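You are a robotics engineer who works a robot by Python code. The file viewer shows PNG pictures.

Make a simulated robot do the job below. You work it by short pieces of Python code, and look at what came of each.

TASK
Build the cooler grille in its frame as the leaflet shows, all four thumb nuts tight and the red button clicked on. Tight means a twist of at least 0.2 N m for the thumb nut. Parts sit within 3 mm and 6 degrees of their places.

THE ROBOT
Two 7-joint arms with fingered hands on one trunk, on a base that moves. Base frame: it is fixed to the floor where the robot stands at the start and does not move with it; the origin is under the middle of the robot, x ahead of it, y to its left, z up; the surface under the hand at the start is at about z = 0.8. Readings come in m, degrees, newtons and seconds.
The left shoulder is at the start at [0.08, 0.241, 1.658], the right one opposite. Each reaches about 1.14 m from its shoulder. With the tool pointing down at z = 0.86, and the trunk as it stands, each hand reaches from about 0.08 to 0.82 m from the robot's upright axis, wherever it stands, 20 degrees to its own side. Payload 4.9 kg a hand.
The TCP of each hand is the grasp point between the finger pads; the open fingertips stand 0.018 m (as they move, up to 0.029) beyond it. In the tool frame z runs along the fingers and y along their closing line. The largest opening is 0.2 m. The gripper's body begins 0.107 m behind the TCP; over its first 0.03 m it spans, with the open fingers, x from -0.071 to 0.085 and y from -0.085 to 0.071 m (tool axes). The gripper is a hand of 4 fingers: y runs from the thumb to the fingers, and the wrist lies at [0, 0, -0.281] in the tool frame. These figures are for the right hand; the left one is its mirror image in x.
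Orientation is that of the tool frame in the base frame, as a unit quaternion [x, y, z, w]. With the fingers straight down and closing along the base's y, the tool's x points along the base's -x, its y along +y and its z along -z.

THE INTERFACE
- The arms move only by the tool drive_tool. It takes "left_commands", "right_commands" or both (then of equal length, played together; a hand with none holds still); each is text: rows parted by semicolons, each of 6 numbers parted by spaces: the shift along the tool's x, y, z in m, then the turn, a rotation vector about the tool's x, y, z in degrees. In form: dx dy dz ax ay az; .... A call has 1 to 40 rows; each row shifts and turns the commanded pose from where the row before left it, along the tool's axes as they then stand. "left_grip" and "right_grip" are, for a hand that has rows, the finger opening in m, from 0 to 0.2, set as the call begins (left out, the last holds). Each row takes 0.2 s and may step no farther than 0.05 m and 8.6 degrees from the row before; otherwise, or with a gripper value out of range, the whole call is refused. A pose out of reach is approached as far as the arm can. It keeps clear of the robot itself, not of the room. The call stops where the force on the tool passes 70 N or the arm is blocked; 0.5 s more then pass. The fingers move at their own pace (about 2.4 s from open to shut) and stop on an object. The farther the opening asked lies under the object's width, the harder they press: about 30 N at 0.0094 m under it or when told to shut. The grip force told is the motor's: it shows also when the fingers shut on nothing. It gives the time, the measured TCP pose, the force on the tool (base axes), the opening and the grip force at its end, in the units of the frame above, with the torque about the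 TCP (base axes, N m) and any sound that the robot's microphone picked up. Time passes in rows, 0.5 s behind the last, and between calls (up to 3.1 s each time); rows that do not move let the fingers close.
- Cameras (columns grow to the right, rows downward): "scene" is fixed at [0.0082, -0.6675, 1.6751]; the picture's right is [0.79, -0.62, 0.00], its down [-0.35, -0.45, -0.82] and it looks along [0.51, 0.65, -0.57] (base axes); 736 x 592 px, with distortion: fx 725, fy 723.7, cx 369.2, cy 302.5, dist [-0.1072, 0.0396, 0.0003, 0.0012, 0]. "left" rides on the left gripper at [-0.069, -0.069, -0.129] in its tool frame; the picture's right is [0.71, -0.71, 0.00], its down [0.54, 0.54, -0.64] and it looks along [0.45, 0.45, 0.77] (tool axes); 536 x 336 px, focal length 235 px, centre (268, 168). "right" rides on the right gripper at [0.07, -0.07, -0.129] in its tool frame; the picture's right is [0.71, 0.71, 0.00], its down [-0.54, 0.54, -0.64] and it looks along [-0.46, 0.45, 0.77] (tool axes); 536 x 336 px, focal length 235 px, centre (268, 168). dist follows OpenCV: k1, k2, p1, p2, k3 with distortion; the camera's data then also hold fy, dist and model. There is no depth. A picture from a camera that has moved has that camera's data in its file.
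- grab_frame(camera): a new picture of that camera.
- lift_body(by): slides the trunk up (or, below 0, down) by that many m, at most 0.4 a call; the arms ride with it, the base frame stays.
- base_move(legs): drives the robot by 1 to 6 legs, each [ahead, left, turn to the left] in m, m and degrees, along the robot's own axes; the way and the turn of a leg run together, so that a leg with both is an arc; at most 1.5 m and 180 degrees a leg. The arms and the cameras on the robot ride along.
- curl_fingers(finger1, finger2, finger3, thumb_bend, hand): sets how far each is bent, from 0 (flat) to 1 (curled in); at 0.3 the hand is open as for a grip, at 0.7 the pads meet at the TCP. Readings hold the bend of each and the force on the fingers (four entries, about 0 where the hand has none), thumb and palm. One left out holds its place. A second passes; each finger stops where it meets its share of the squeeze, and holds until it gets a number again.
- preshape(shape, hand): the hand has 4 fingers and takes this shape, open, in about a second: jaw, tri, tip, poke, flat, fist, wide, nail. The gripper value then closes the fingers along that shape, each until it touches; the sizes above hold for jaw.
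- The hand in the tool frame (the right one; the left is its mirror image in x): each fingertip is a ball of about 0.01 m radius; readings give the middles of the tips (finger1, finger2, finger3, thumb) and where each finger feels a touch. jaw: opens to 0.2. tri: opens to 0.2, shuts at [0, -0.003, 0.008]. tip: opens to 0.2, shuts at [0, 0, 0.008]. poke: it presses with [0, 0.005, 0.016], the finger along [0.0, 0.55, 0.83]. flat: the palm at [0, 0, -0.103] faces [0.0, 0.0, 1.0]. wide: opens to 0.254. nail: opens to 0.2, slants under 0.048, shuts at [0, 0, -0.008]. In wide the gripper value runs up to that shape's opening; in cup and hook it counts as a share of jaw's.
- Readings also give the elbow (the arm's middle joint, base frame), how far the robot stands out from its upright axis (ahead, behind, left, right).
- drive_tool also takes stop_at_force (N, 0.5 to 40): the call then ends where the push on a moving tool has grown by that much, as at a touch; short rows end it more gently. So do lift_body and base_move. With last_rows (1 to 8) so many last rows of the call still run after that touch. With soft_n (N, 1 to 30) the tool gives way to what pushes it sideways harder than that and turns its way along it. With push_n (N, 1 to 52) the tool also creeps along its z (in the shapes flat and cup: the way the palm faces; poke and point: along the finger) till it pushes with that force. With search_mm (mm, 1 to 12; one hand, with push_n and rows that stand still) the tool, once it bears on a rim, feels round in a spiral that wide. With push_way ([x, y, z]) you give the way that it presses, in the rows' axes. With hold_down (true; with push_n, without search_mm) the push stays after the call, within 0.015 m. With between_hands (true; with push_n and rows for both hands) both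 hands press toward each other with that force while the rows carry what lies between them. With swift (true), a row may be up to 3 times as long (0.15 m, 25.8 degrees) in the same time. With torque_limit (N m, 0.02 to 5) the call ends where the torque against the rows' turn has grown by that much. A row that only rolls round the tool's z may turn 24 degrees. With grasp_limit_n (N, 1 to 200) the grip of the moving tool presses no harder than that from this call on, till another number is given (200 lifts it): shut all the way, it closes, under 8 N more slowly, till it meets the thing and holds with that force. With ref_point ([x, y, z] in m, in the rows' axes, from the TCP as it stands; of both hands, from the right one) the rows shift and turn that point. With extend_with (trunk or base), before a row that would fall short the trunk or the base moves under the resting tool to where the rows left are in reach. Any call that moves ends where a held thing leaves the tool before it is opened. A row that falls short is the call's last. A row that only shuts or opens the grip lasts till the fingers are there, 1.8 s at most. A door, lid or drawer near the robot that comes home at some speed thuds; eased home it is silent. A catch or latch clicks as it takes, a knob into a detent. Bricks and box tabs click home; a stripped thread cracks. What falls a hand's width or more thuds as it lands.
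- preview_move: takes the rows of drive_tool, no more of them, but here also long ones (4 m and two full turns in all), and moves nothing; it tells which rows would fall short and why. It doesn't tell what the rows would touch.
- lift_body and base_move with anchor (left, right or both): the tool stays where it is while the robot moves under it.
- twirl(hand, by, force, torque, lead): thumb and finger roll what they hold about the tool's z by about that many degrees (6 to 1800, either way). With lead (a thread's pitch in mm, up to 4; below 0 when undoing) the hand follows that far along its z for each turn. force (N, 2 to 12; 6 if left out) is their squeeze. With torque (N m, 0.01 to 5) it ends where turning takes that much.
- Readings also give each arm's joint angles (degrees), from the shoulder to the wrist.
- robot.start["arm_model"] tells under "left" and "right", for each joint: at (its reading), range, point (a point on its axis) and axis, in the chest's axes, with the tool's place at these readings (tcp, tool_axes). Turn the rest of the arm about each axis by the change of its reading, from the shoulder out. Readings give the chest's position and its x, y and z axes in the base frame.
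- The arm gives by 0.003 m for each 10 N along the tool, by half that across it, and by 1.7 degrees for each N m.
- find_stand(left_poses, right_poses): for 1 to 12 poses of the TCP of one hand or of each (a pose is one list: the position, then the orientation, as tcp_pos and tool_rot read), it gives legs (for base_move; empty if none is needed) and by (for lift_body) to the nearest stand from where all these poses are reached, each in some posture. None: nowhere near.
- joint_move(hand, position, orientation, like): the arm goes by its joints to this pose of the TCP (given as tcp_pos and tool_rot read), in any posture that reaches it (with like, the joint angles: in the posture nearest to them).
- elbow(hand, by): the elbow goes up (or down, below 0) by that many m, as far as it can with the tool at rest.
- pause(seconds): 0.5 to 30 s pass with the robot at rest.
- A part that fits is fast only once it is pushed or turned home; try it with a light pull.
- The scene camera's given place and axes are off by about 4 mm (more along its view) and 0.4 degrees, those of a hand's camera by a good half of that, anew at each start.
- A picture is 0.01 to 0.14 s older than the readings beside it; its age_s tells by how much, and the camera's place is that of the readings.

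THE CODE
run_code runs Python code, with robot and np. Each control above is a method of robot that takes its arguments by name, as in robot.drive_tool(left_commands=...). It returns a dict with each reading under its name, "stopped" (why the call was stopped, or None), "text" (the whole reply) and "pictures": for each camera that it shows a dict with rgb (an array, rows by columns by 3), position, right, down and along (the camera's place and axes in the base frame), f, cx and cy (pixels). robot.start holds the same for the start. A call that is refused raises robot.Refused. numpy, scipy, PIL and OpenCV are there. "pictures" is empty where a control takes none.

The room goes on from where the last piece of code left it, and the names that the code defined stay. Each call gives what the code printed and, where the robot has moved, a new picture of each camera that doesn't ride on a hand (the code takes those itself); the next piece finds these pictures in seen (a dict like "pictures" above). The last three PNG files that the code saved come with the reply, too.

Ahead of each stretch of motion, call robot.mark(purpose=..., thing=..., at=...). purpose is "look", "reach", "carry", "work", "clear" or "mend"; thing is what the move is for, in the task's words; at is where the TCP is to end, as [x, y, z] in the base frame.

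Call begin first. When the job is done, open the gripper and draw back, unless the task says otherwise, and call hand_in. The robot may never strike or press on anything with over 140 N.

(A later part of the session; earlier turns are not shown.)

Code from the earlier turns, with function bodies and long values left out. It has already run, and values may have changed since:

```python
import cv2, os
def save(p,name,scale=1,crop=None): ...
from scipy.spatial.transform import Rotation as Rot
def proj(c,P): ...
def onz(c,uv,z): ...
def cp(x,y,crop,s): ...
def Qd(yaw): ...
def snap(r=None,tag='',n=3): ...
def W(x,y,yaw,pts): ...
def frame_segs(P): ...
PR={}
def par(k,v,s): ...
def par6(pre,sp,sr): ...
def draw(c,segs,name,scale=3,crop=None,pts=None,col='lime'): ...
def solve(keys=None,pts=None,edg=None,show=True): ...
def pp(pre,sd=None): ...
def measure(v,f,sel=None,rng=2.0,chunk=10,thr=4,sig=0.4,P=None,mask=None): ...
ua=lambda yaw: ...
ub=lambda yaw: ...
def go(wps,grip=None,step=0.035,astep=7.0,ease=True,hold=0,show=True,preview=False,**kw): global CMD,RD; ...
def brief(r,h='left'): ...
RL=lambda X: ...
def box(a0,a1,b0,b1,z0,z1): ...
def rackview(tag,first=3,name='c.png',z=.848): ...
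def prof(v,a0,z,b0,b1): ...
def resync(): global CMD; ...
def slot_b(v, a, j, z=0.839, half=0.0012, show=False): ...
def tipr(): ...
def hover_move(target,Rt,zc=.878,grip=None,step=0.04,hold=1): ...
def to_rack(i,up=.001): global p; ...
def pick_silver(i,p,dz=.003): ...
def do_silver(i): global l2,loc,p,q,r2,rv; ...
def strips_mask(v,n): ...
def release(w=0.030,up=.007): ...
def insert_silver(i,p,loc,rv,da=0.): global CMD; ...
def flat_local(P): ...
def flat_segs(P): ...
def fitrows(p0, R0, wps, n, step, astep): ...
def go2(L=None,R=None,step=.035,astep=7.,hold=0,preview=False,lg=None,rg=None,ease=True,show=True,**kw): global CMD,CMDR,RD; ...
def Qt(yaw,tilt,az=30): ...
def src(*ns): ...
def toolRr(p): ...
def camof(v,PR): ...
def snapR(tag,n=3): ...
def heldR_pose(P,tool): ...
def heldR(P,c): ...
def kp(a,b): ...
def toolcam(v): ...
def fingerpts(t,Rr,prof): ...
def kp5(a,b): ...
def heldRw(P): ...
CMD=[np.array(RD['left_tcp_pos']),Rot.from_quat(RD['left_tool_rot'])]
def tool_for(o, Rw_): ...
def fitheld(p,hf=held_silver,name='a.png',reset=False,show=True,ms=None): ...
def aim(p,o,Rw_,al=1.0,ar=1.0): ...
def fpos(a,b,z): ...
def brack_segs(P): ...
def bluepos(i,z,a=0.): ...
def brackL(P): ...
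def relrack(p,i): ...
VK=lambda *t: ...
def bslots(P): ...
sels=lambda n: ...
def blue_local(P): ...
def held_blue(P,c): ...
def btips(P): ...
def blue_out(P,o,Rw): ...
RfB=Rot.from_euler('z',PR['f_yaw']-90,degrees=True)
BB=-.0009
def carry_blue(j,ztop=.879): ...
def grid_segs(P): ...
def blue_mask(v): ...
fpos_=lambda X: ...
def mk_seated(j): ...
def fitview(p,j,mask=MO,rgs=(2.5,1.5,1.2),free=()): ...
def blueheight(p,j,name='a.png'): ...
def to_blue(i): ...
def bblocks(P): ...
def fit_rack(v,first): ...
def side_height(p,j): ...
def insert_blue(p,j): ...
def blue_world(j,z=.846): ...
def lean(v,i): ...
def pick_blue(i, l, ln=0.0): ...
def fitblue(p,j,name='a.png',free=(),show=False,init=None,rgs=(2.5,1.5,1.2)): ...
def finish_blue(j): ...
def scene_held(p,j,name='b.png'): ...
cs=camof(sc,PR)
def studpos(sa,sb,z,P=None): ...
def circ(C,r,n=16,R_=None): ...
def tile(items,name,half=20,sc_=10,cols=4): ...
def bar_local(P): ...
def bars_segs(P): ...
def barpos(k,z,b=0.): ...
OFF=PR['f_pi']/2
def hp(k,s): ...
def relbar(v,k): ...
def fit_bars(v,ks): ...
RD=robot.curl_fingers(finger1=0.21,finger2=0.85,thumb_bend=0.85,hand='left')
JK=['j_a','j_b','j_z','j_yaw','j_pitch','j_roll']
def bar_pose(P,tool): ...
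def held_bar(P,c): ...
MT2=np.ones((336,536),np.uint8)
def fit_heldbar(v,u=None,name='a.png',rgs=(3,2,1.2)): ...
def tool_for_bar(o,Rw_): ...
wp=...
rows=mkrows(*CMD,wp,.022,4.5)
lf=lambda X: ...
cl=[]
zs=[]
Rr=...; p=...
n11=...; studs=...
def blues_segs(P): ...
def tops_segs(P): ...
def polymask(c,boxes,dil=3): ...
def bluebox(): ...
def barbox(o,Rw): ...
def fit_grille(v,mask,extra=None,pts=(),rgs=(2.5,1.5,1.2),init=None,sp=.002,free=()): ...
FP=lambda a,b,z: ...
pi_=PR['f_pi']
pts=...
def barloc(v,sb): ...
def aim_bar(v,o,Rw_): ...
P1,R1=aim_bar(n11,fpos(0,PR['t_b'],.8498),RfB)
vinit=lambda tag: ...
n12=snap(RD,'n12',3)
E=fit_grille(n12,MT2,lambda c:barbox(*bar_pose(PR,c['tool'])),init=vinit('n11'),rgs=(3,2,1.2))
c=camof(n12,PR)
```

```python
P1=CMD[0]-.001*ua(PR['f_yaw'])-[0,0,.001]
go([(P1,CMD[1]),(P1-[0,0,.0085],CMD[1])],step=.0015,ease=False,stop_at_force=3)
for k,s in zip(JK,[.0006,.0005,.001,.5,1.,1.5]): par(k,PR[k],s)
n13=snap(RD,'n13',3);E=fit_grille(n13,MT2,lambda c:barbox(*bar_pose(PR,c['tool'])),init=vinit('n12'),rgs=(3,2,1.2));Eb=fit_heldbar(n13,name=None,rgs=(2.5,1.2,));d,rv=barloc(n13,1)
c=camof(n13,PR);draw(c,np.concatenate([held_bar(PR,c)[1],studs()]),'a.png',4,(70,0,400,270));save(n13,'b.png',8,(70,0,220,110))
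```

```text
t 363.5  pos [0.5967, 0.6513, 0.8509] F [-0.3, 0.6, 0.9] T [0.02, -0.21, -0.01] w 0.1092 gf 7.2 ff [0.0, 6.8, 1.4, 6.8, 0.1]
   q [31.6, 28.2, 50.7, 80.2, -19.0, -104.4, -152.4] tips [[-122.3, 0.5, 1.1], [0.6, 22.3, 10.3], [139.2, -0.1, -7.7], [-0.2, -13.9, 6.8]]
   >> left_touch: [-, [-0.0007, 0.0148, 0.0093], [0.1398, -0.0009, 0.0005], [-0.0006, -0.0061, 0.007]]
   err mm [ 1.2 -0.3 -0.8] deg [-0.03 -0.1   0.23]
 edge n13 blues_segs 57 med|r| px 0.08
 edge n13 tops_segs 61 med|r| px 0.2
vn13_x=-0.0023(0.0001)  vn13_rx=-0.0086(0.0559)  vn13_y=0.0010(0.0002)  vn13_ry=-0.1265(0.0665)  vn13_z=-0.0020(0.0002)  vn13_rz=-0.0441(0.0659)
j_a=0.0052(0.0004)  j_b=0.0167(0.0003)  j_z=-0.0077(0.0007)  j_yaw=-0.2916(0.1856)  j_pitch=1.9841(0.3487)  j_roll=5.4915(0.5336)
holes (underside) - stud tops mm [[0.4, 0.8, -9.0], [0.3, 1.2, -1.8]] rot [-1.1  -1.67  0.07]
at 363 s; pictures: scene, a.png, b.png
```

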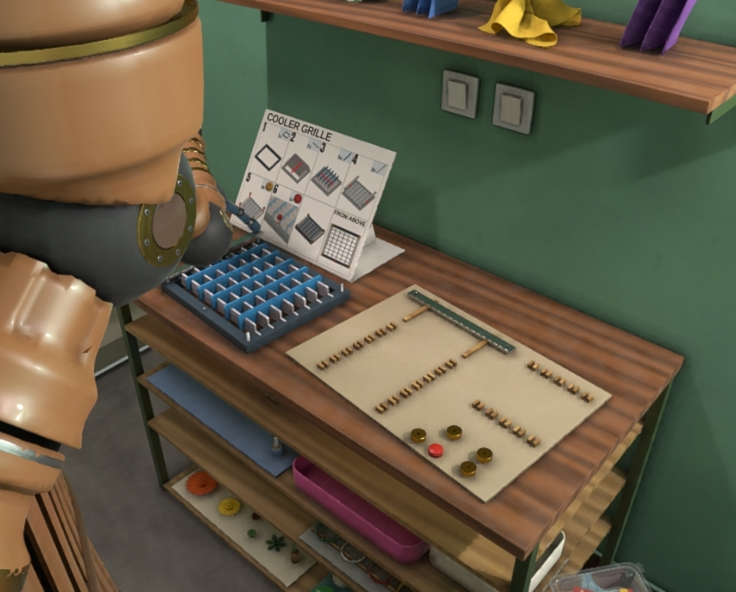

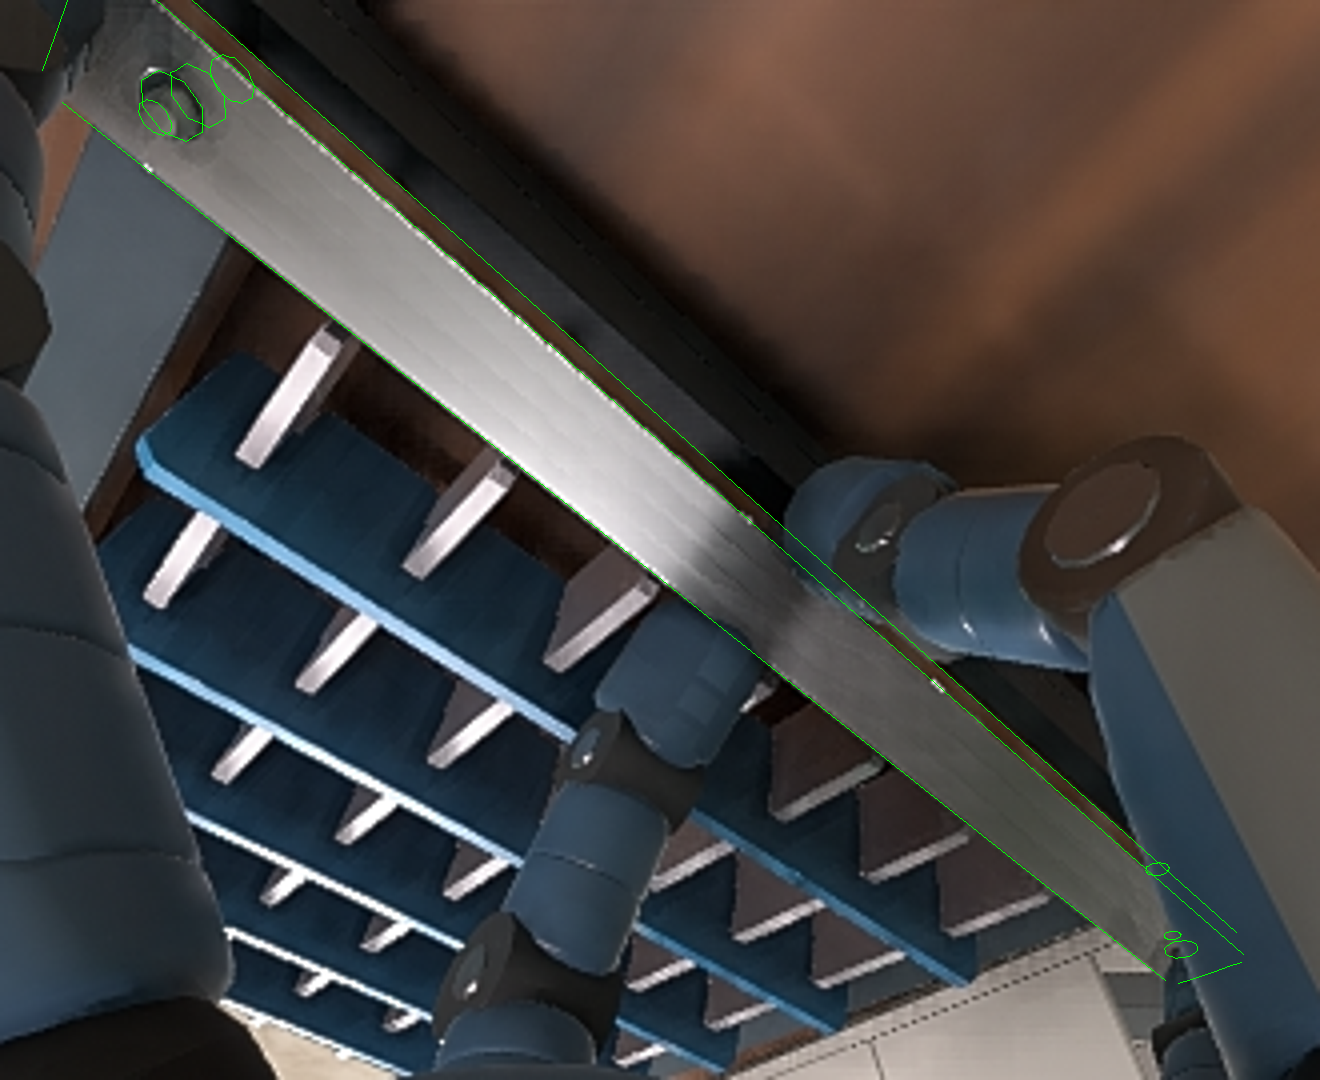

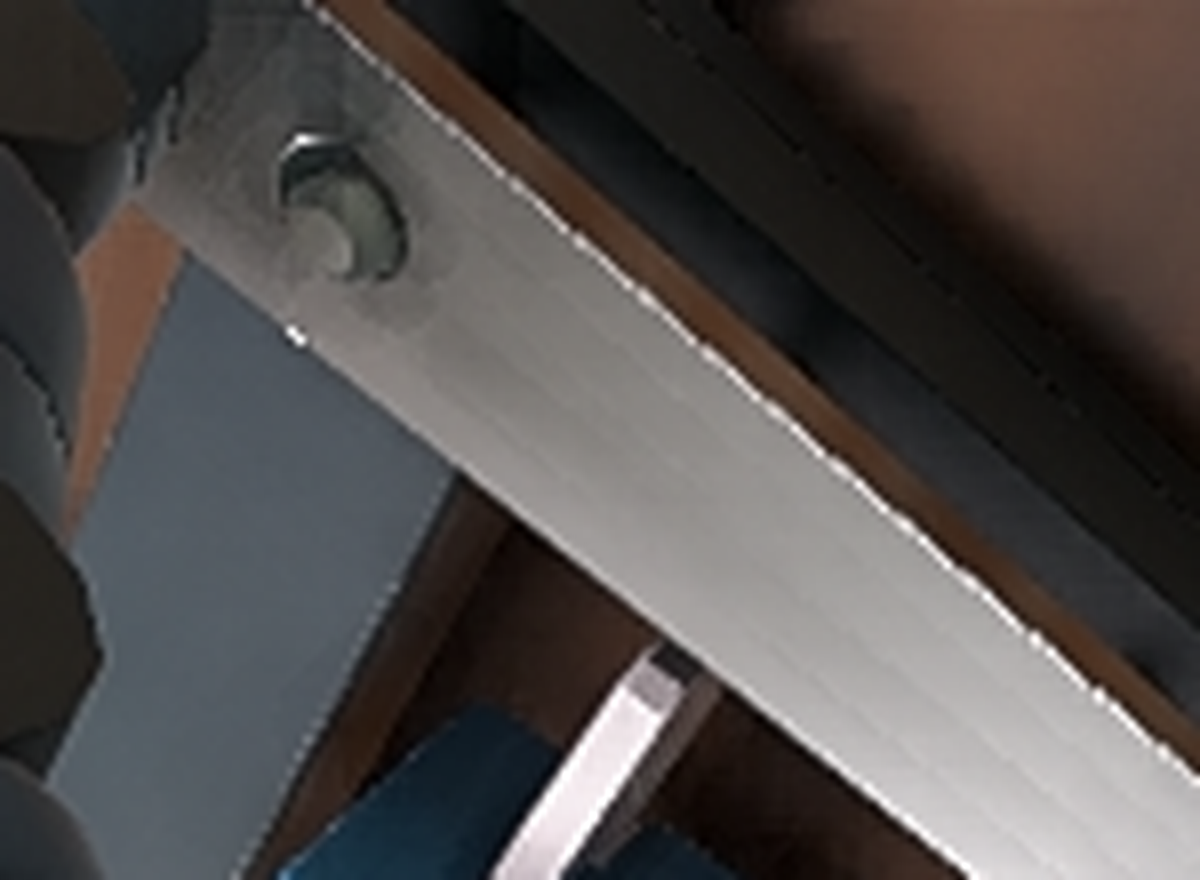

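```python
P1=CMD[0]-.0014*ub(PR['f_yaw']);R1=Rot.from_euler('z',-.45,degrees=True)*CMD[1]
go([(P1,R1)],step=.0005,astep=.15,ease=False,hold=1)
for k,s in zip(JK,[.0006,.0005,.001,.5,1.,1.5]): par(k,PR[k],s)
n14=snap(RD,'n14',3);E=fit_grille(n14,MT2,lambda c:barbox(*bar_pose(PR,c['tool'])),init=vinit('n13'),rgs=(3,2,1.2));Eb=fit_heldbar(n14,name=None,rgs=(2.5,1.2,));d,rv=barloc(n14,1)
c=camof(n14,PR);draw(c,np.concatenate([held_bar(PR,c)[1],studs()]),'a.png',4,(70,0,400,270))
```

```text
t 364.3  pos [0.5986, 0.6494, 0.8493] F [0.8, -0.6, -1.0] T [0.03, 0.04, 0.0] w 0.1094 gf 7.2 ff [0.2, 6.7, 0.0, 6.8, 0.1]
   q [31.4, 28.0, 50.6, 80.2, -18.8, -104.3, -152.6] tips [[-124.1, 0.3, 0.8], [-0.6, 22.1, 10.0], [137.6, -0.1, -7.5], [0.2, -12.4, 7.1]]
   >> left_touch: [-, [-0.0003, 0.0146, 0.0085], -, [-0.0006, -0.0065, 0.0084]]
   err mm [ 3.  -0.8 -2.4] deg [-0.03 -0.12  0.22]
 edge n14 blues_segs 55 med|r| px 0.08
 edge n14 tops_segs 60 med|r| px 0.18
vn14_x=-0.0039(0.0001)  vn14_rx=0.1028(0.0589)  vn14_y=0.0012(0.0002)  vn14_ry=-0.2310(0.0665)  vn14_z=-0.0013(0.0002)  vn14_rz=-0.0878(0.0671)
j_a=0.0050(0.0004)  j_b=0.0167(0.0003)  j_z=-0.0077(0.0007)  j_yaw=-0.0376(0.1828)  j_pitch=1.2313(0.3414)  j_roll=6.1818(0.5178)
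holes (underside) - stud tops mm [[-0.0, -0.1, -9.1], [-0.0, -1.1, -4.8]] rot [-0.38 -0.98 -0.24]
at 364 s; pictures: scene, a.png
```

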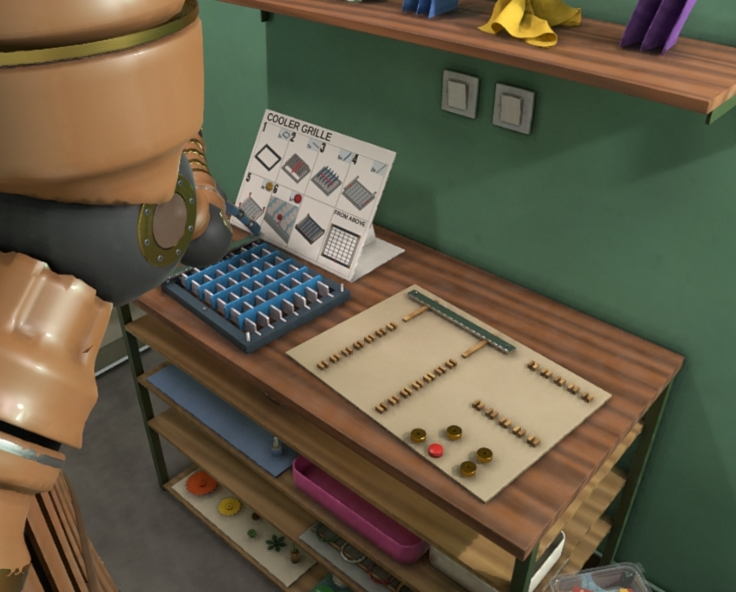

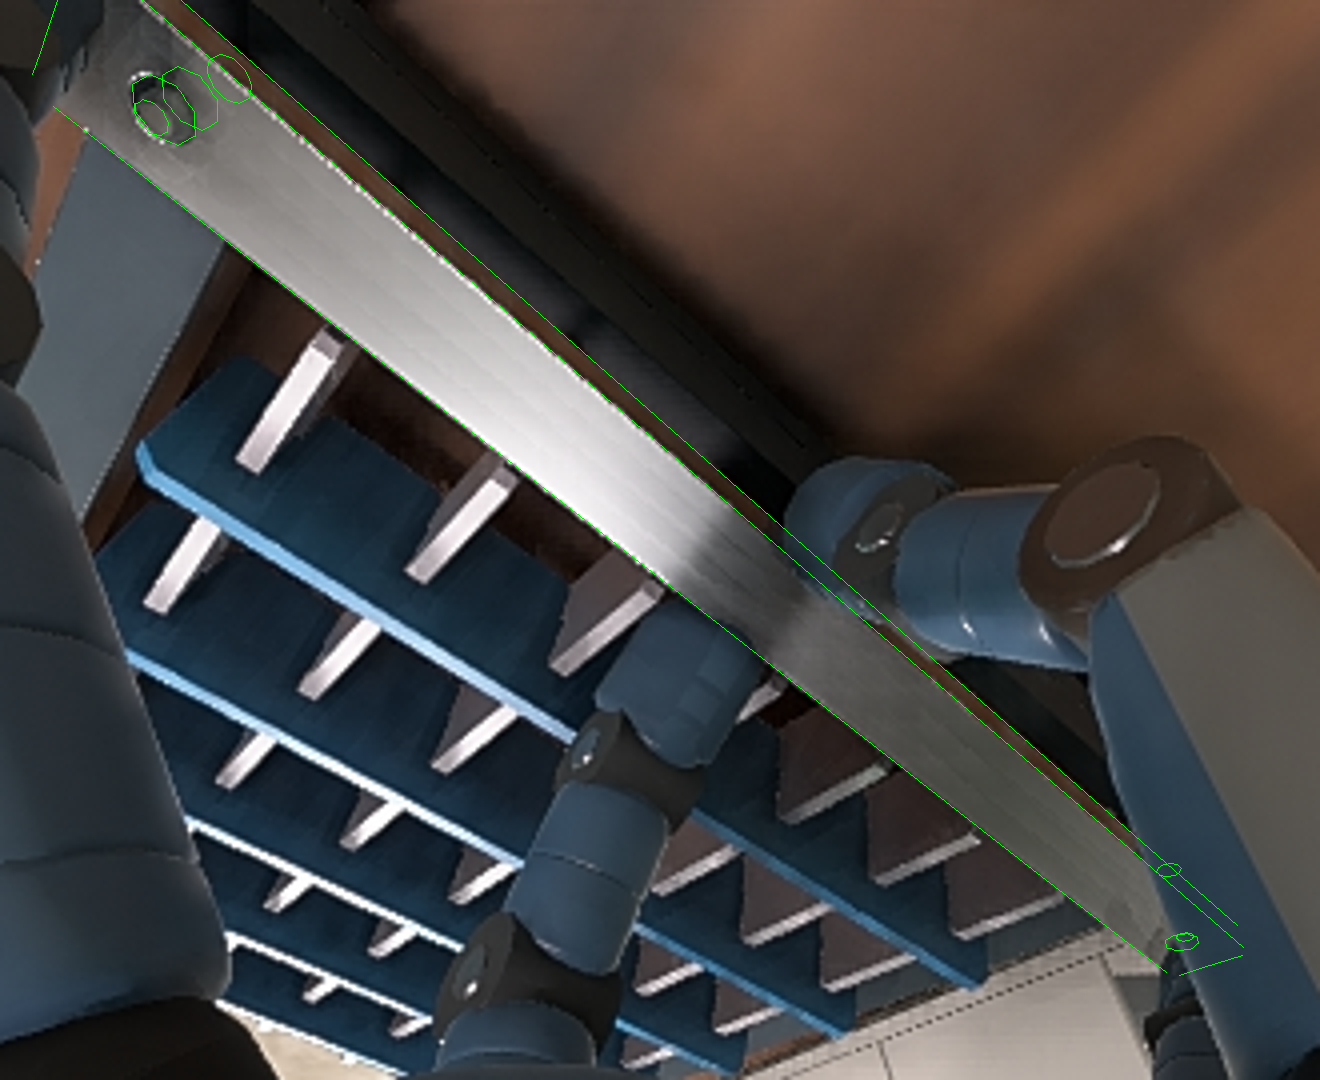

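```python
go([(CMD[0]-[0,0,.011],CMD[1])],step=.0015,ease=False,stop_at_force=2.5)
for k,s in zip(JK,[.0006,.0005,.001,.5,1.,1.5]): par(k,PR[k],s)
n15=snap(RD,'n15',3);E=fit_grille(n15,MT2,lambda c:barbox(*bar_pose(PR,c['tool'])),init=vinit('n14'),rgs=(3,2,1.2));Eb=fit_heldbar(n15,name=None,rgs=(2.5,1.2,));d,rv=barloc(n15,1)
c=camof(n15,PR);draw(c,np.concatenate([held_bar(PR,c)[1],studs()]),'a.png',4,(70,0,400,270))
```

```text
t 366.3 STOPPED pos [0.5977, 0.6494, 0.843] F [0.0, 1.6, -1.2] T [0.02, -0.1, 0.01] w 0.1093 gf 7.8 ff [0.2, 6.4, 1.0, 7.3, 0.1]
   q [31.5, 27.7, 50.7, 79.8, -18.2, -103.5, -152.5] tips [[-124.1, 0.3, 0.8], [0.9, 23.1, 9.6], [140.0, 0.3, -8.0], [0.2, -12.4, 7.1]]
   >> left_touch: [-, [0.0014, 0.016, 0.009], [0.1398, 0.0018, 0.0003], [-0.0001, -0.0051, 0.0081]]
   >> stopped in row 7 (left hand): the force on the tool changed by as much as was asked; the commanded pose now lies on the row's line, as far along as the tool got
   err mm [ 2.1 -0.8  0. ] deg [ 0.11 -0.58  0.13]
 edge n15 blues_segs 53 med|r| px 0.09
 edge n15 tops_segs 58 med|r| px 0.19
vn15_x=-0.0030(0.0001)  vn15_rx=0.0762(0.0595)  vn15_y=0.0008(0.0002)  vn15_ry=-0.2106(0.0682)  vn15_z=-0.0010(0.0002)  vn15_rz=0.0528(0.0718)
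j_a=0.0054(0.0004)  j_b=0.0167(0.0003)  j_z=-0.0072(0.0007)  j_yaw=-0.0248(0.1867)  j_pitch=1.4117(0.3461)  j_roll=7.5983(0.4929)
holes (underside) - stud tops mm [[0.1, -0.0, -15.8], [0.0, -0.5, -8.7]] rot [ 1.1  -1.63 -0.1 ]
at 366 s; pictures: scene, a.png
```

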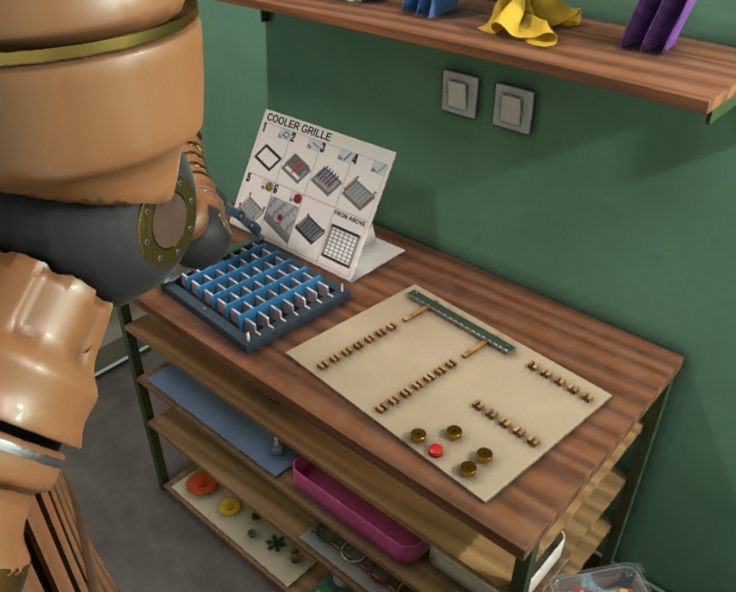

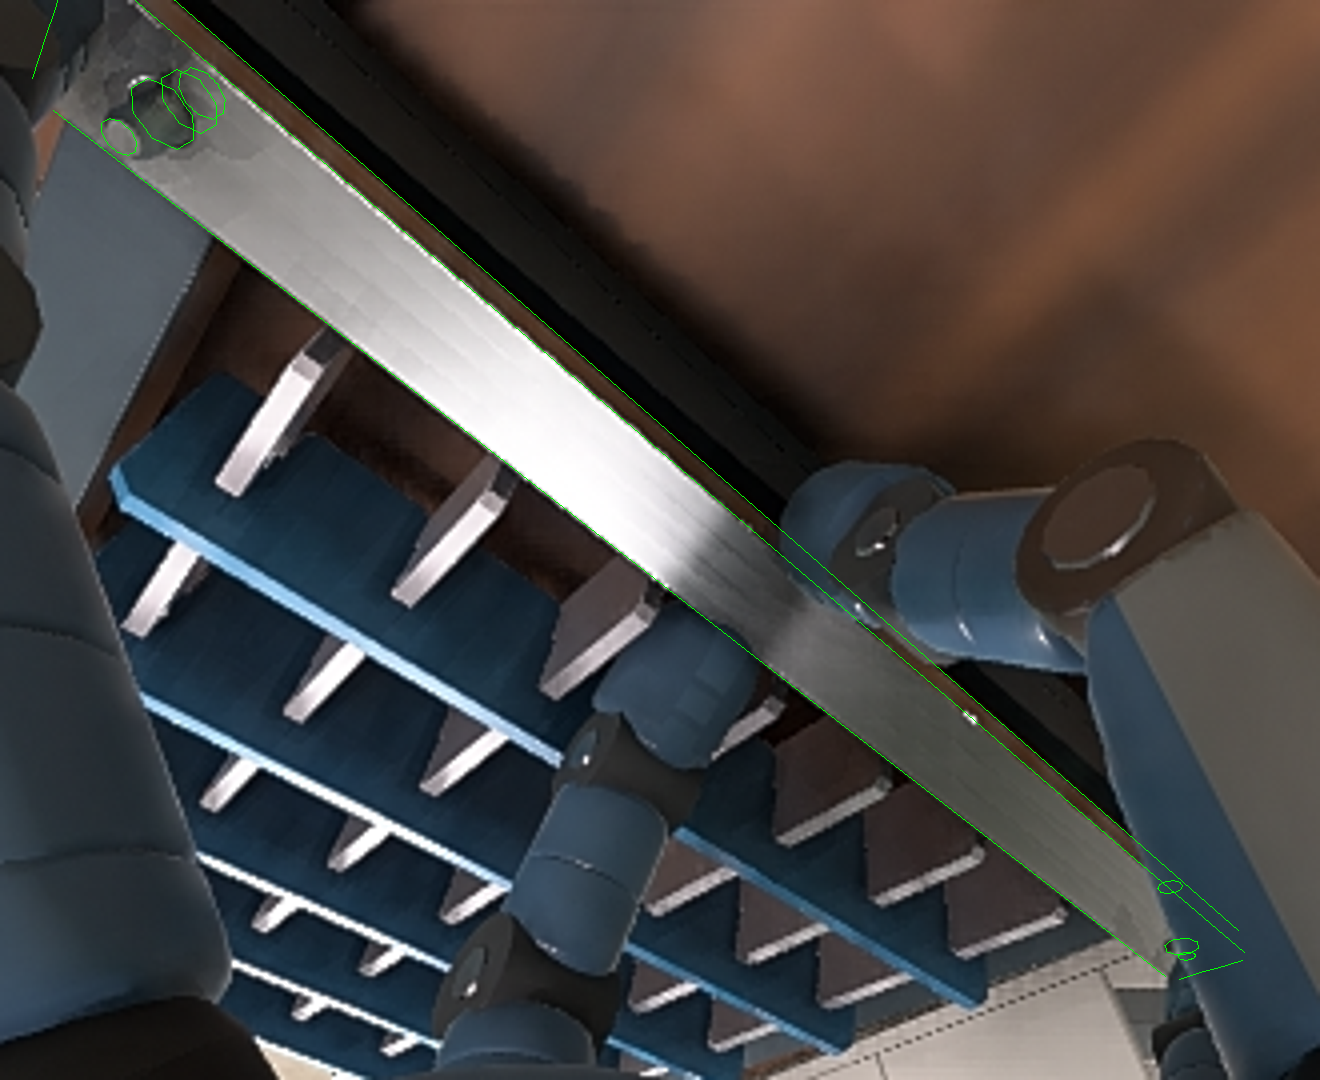

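```python
robot.mark(purpose='clear',thing='clamp bar 1',at=[float(CMD[0][0]),float(CMD[0][1]),.885])
RD=robot.curl_fingers(finger1=0.05,finger2=0.615,thumb_bend=0.59,hand='left');brief(RD);print(RD['left_bend'])
n16=snap(RD,'n16',3);save(n16,'a.png',4,(70,0,400,270))
```

```text
t 367.6  pos [0.5969, 0.6485, 0.8445] F [-0.5, 0.0, 1.9] T [0.05, -0.34, 0.14] w 0.1277 gf 1.6 ff [0.0, 0.0, 2.3, 0.0, 0.0]
   q [31.6, 27.9, 50.6, 79.6, -18.4, -103.6, -152.4] tips [[-138.8, 0.1, -10.5], [0.3, 30.1, 10.3], [139.3, 0.3, -8.1], [-0.3, -27.9, 7.3]]
   >> left_touch: [-, -, [0.141, 0.0035, -0.0001], -]
[0.1, 0.61, 0.02, 0.62]
at 368 s; pictures: scene, a.png
```

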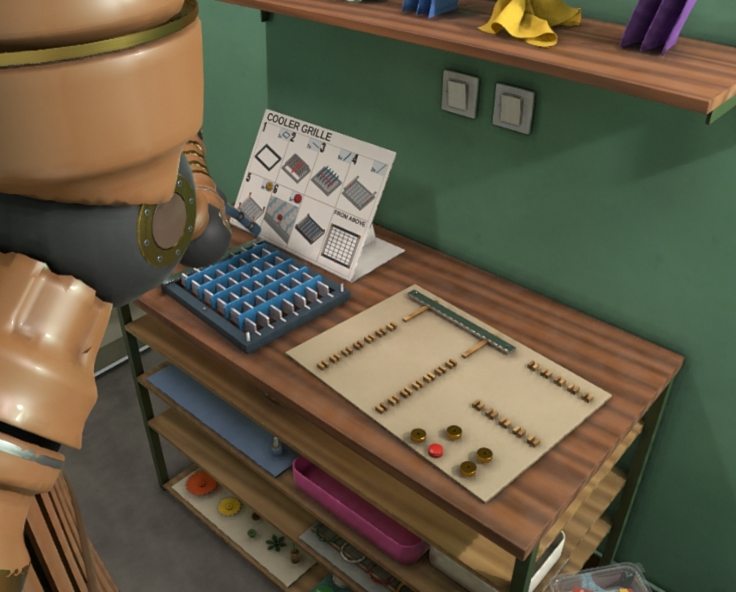

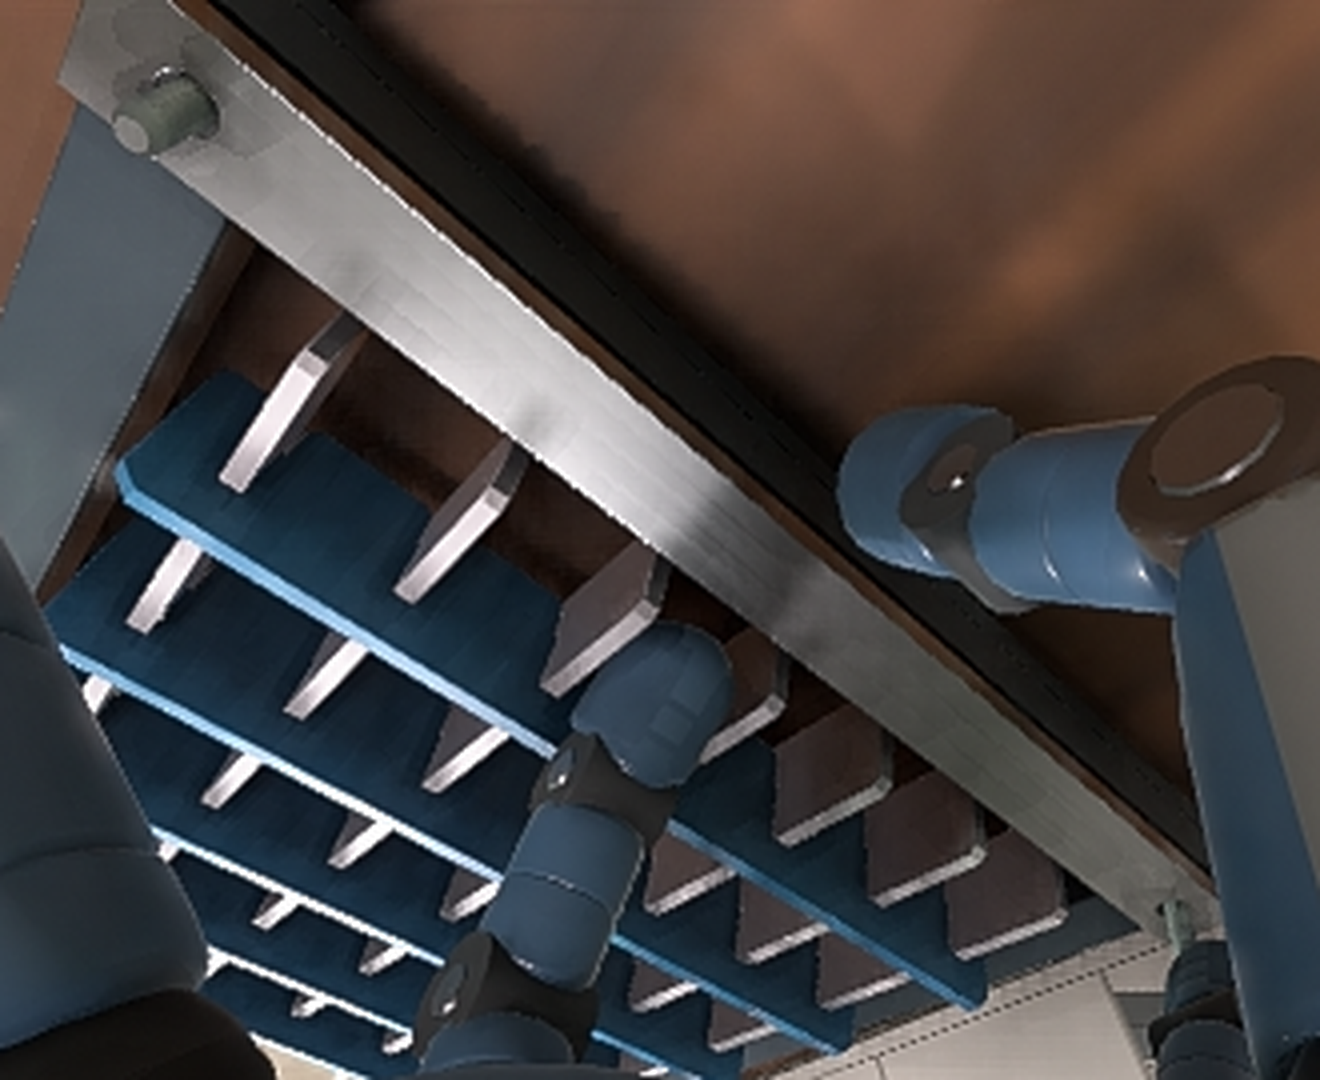

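```python
print(onz(cs,[(684,357),(520,283),(372,222)],.8012).round(3))
robot.mark(purpose='reach',thing='clamp bar 2',at=[float(x) for x in barpos(1,.828,-OFF)])
RP=Qd(PR['r1_yaw']-90);T=barpos(1,.848,-OFF)+[-.0015,.0007,0];p0=CMD[0].copy()
wp=[(p0+[0,.002,.03],CMD[1]),(np.array([.605,.58,.892]),Qd(-172)),(np.array([.66,.34,.893]),Qd(-150)),(np.array([.80,.17,.89]),Qd(-100)),(T+[-.01,.003,.022],RP),(T+[0,0,.008],RP),(T,RP)]
go(wp,step=.04,astep=7,preview=True)
```

```text
[[ 1.171 -0.208  0.801]
 [ 1.117  0.173  0.801]
 [ 1.036  0.6    0.801]]
every row is in reach
left fingertips at the last pose, as now bent (base frame): [[0.908, -0.011, 0.859], [0.928, 0.131, 0.839], [0.888, 0.266, 0.856], [0.87, 0.126, 0.842]]
at 368 s; pictures: scene
```

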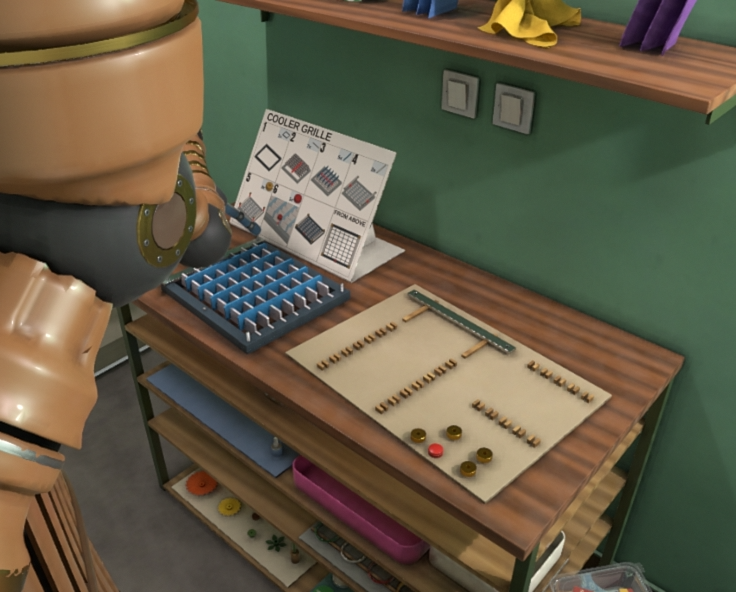

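```python
go([(p0+[0,.002,.014],CMD[1])],step=.007,ease=False,show=False)
if 'left_touch' not in RD['text']:
    go(wp,step=.04,astep=7,hold=1);print(RD['left_bend'])
    n17=snap(RD,'n17',3);E=fit_bars(n17,(1,));l,e=relbar(n17,1);draw(camof(n17,PR),bars_segs(PR)[1][20:],'a.png',3,(0,0,536,300),E[0][4])
else: brief(RD)
```

```text
err mm [ 0.8 -1.1 -0.4] deg [-0.16  0.33  0.2 ]
t 374.1  pos [0.897, 0.128, 0.8486] F [0.0, 0.0, 0.4] T [0.01, 0.0, 0.01] w 0.1311 gf 0.1 ff [0.0, 0.0, 0.1, 0.1, 0.0]
   q [-18.1, 37.3, 47.1, 65.0, -26.3, -92.2, -6.2] tips [[-139.8, 0.7, -9.4], [0.0, 32.4, 7.5], [140.4, 0.5, -10.2], [-0.1, -36.9, 8.2]]
   err mm [ 0.3 -0.6  0.6] deg [-0.01  0.16  0.26]
[0.02, 0.61, 0.05, 0.59]
tool rel. bar mm [ 0.33  0.48 29.51] deg [0.04 0.17 0.18]
at 374 s; pictures: scene, a.png
```

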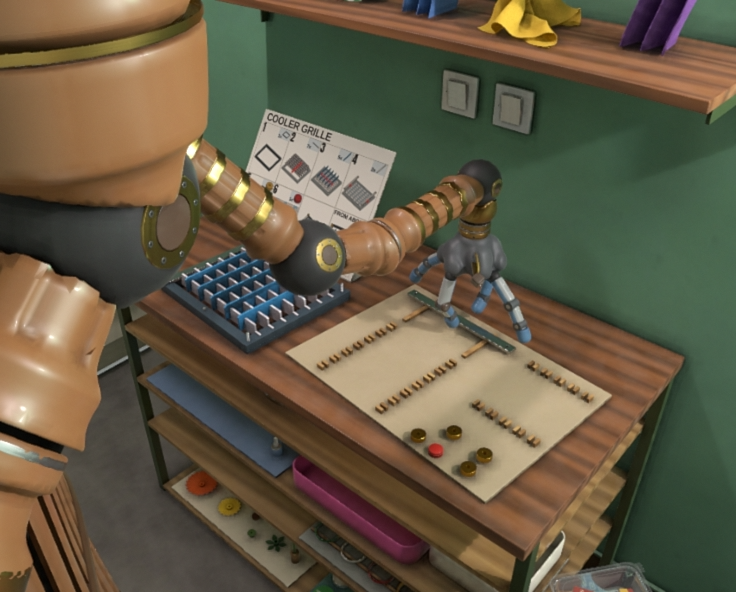

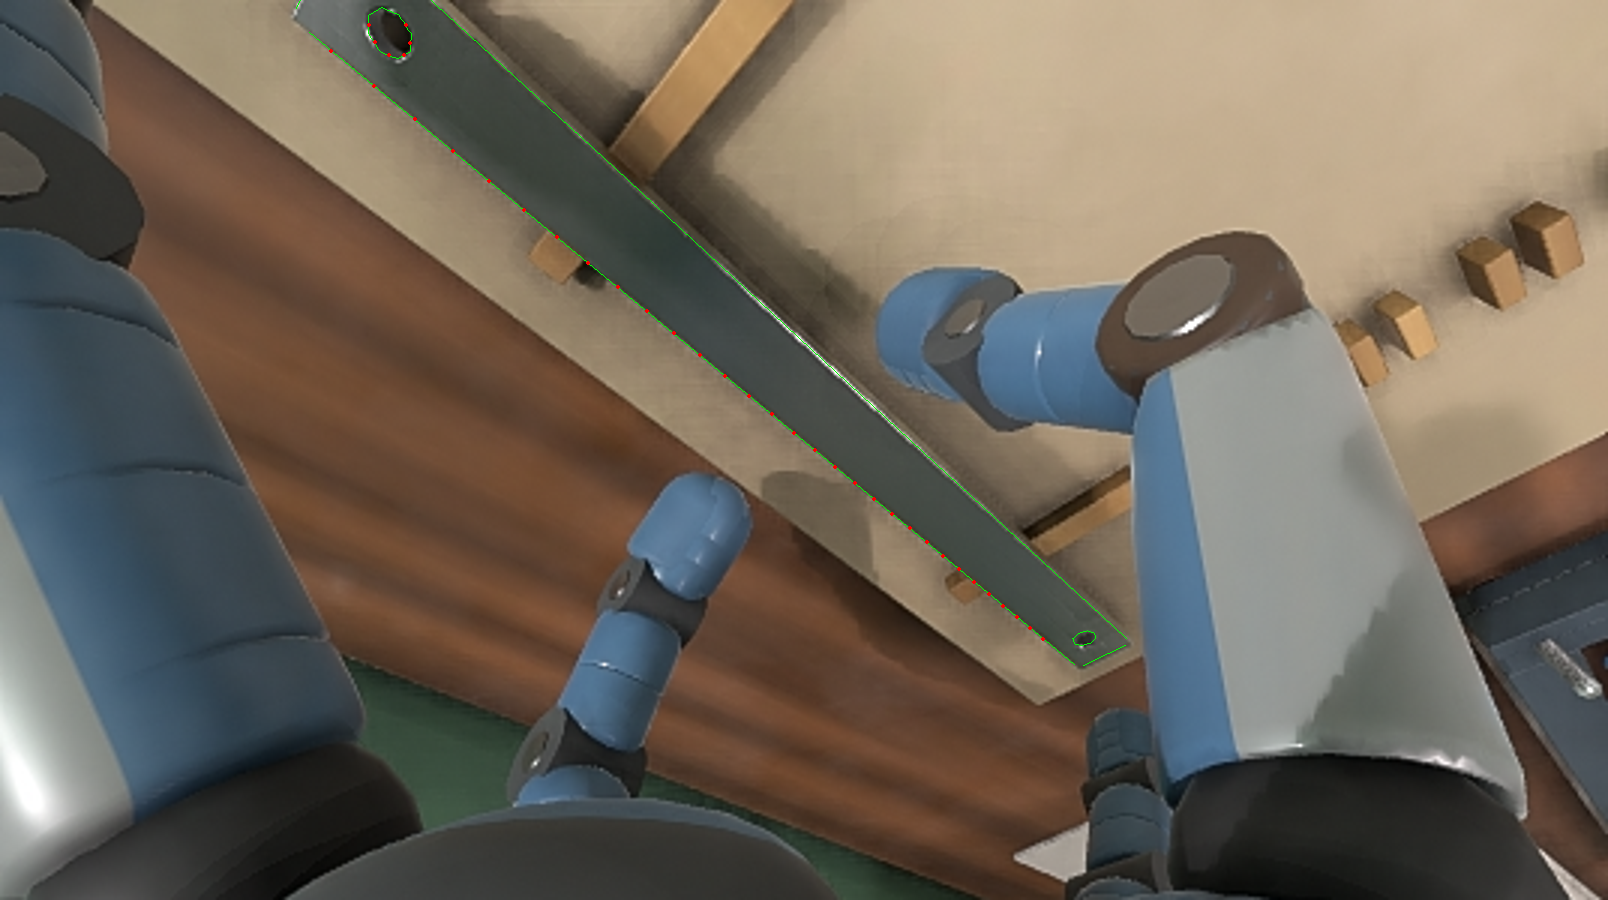

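```python
T=CMD[0]+W(0,0,PR['r1_yaw'],[0,-.0005,0])
go([(np.r_[T[:2],.836],CMD[1]),(np.r_[T[:2],.824],CMD[1])],step=.004,ease=False,stop_at_force=2.5)
RD=robot.curl_fingers(finger1=0.185,finger2=0.735,thumb_bend=0.735,finger3=0.0,hand='left');brief(RD);print(RD['left_bend'])
n18=snap(RD,'n18',3);par6('vn18_',.001,.1);draw(camof(n18,PR),bars_segs(PR)[1][20:],'a.png',3,(0,0,536,300))
```

```text
t 376.2 STOPPED pos [0.8984, 0.1277, 0.8272] F [0.0, 0.6, 1.3] T [0.01, 0.01, 0.01] w 0.1309 gf 0.4 ff [0.0, 0.7, 0.0, 0.5, 0.0]
   q [-17.2, 37.1, 46.9, 62.0, -26.1, -89.5, -5.6] tips [[-139.8, 0.7, -9.4], [0.0, 32.4, 7.5], [140.4, 0.5, -10.2], [-0.3, -37.2, 8.5]]
   >> left_touch: [-, [-0.0013, 0.0296, 0.0193], -, [-0.0018, -0.0392, 0.0199]]
   >> stopped in row 7 (left hand): the force on the tool changed by as much as was asked; the commanded pose now lies on the row's line, as far along as the tool got
   err mm [ 1.7 -0.4  0. ] deg [-0.01  0.16  0.26]
t 377.5  pos [0.8985, 0.1277, 0.8272] F [0.7, 0.0, 1.1] T [0.01, -0.02, -0.02] w 0.1148 gf 0.8 ff [0.1, 1.0, 0.1, 0.3, 0.0]
   q [-17.2, 37.2, 46.9, 62.0, -26.1, -89.4, -5.6] tips [[-127.6, -0.1, -1.3], [-0.6, 24.8, 7.8], [140.4, 0.5, -10.2], [0.1, -18.6, 7.7]]
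   >> left_touch: [-, [-0.0001, 0.0223, 0.0189], -, -]
[0.18, 0.64, 0.05, 0.66]
at 378 s; pictures: scene, a.png
```

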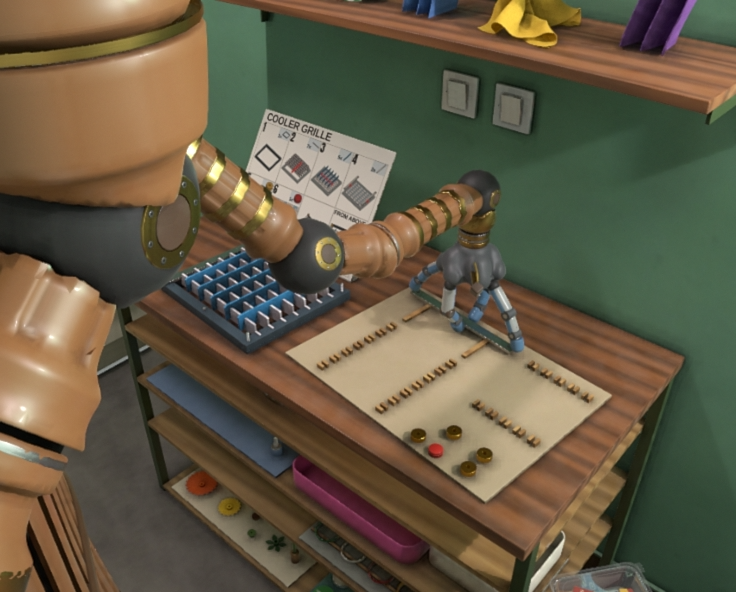

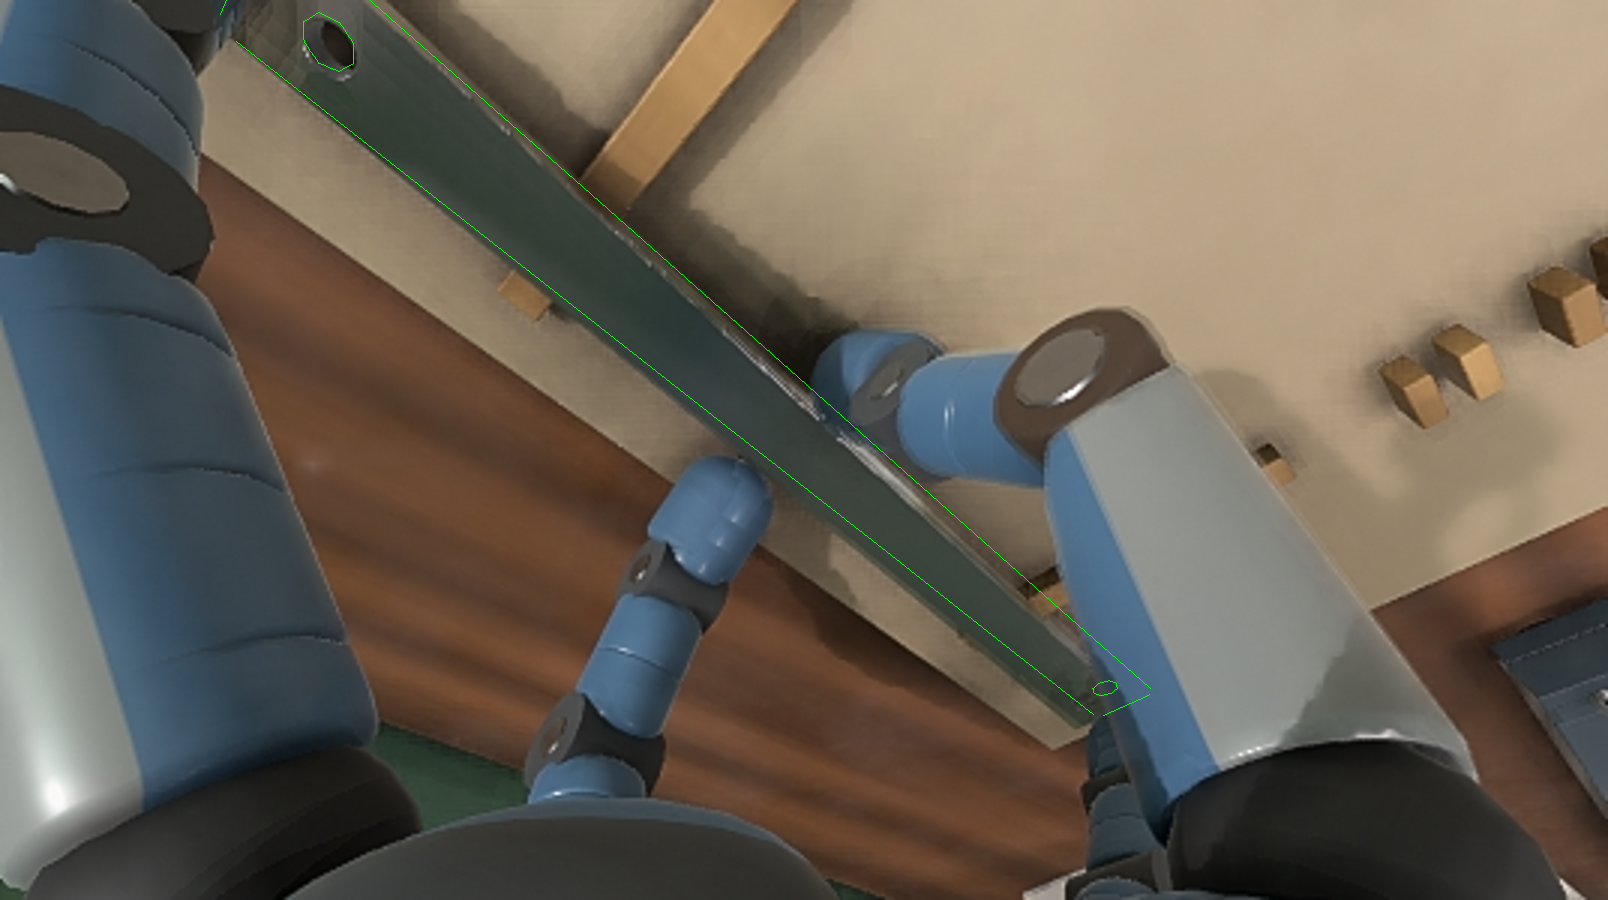

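```python
RD=robot.pause(seconds=.7);brief(RD);print(RD['left_bend'])
n18=snap(RD,'n18b',3);par6('vn18b_',.001,.1);draw(camof(n18,PR),bars_segs(PR)[1][20:],'a.png',3,(0,0,536,300))
```

```text
t 378.4  pos [0.8986, 0.1282, 0.8294] F [-1.9, 1.8, 4.6] T [0.0, -0.04, 0.04] w 0.1138 gf 6.9 ff [0.1, 7.9, 0.0, 5.2, 0.1]
   q [-17.2, 37.1, 46.9, 62.2, -26.1, -89.6, -5.6] tips [[-127.6, -0.1, -1.3], [-0.9, 22.7, 9.9], [140.4, 0.5, -10.2], [0.1, -13.3, 9.7]]
   >> left_touch: [-, [-0.0006, 0.0183, 0.0156], -, [0.0, -0.0048, 0.0099]]
[0.18, 0.64, 0.05, 0.7]
at 378 s; pictures: scene, a.png
```

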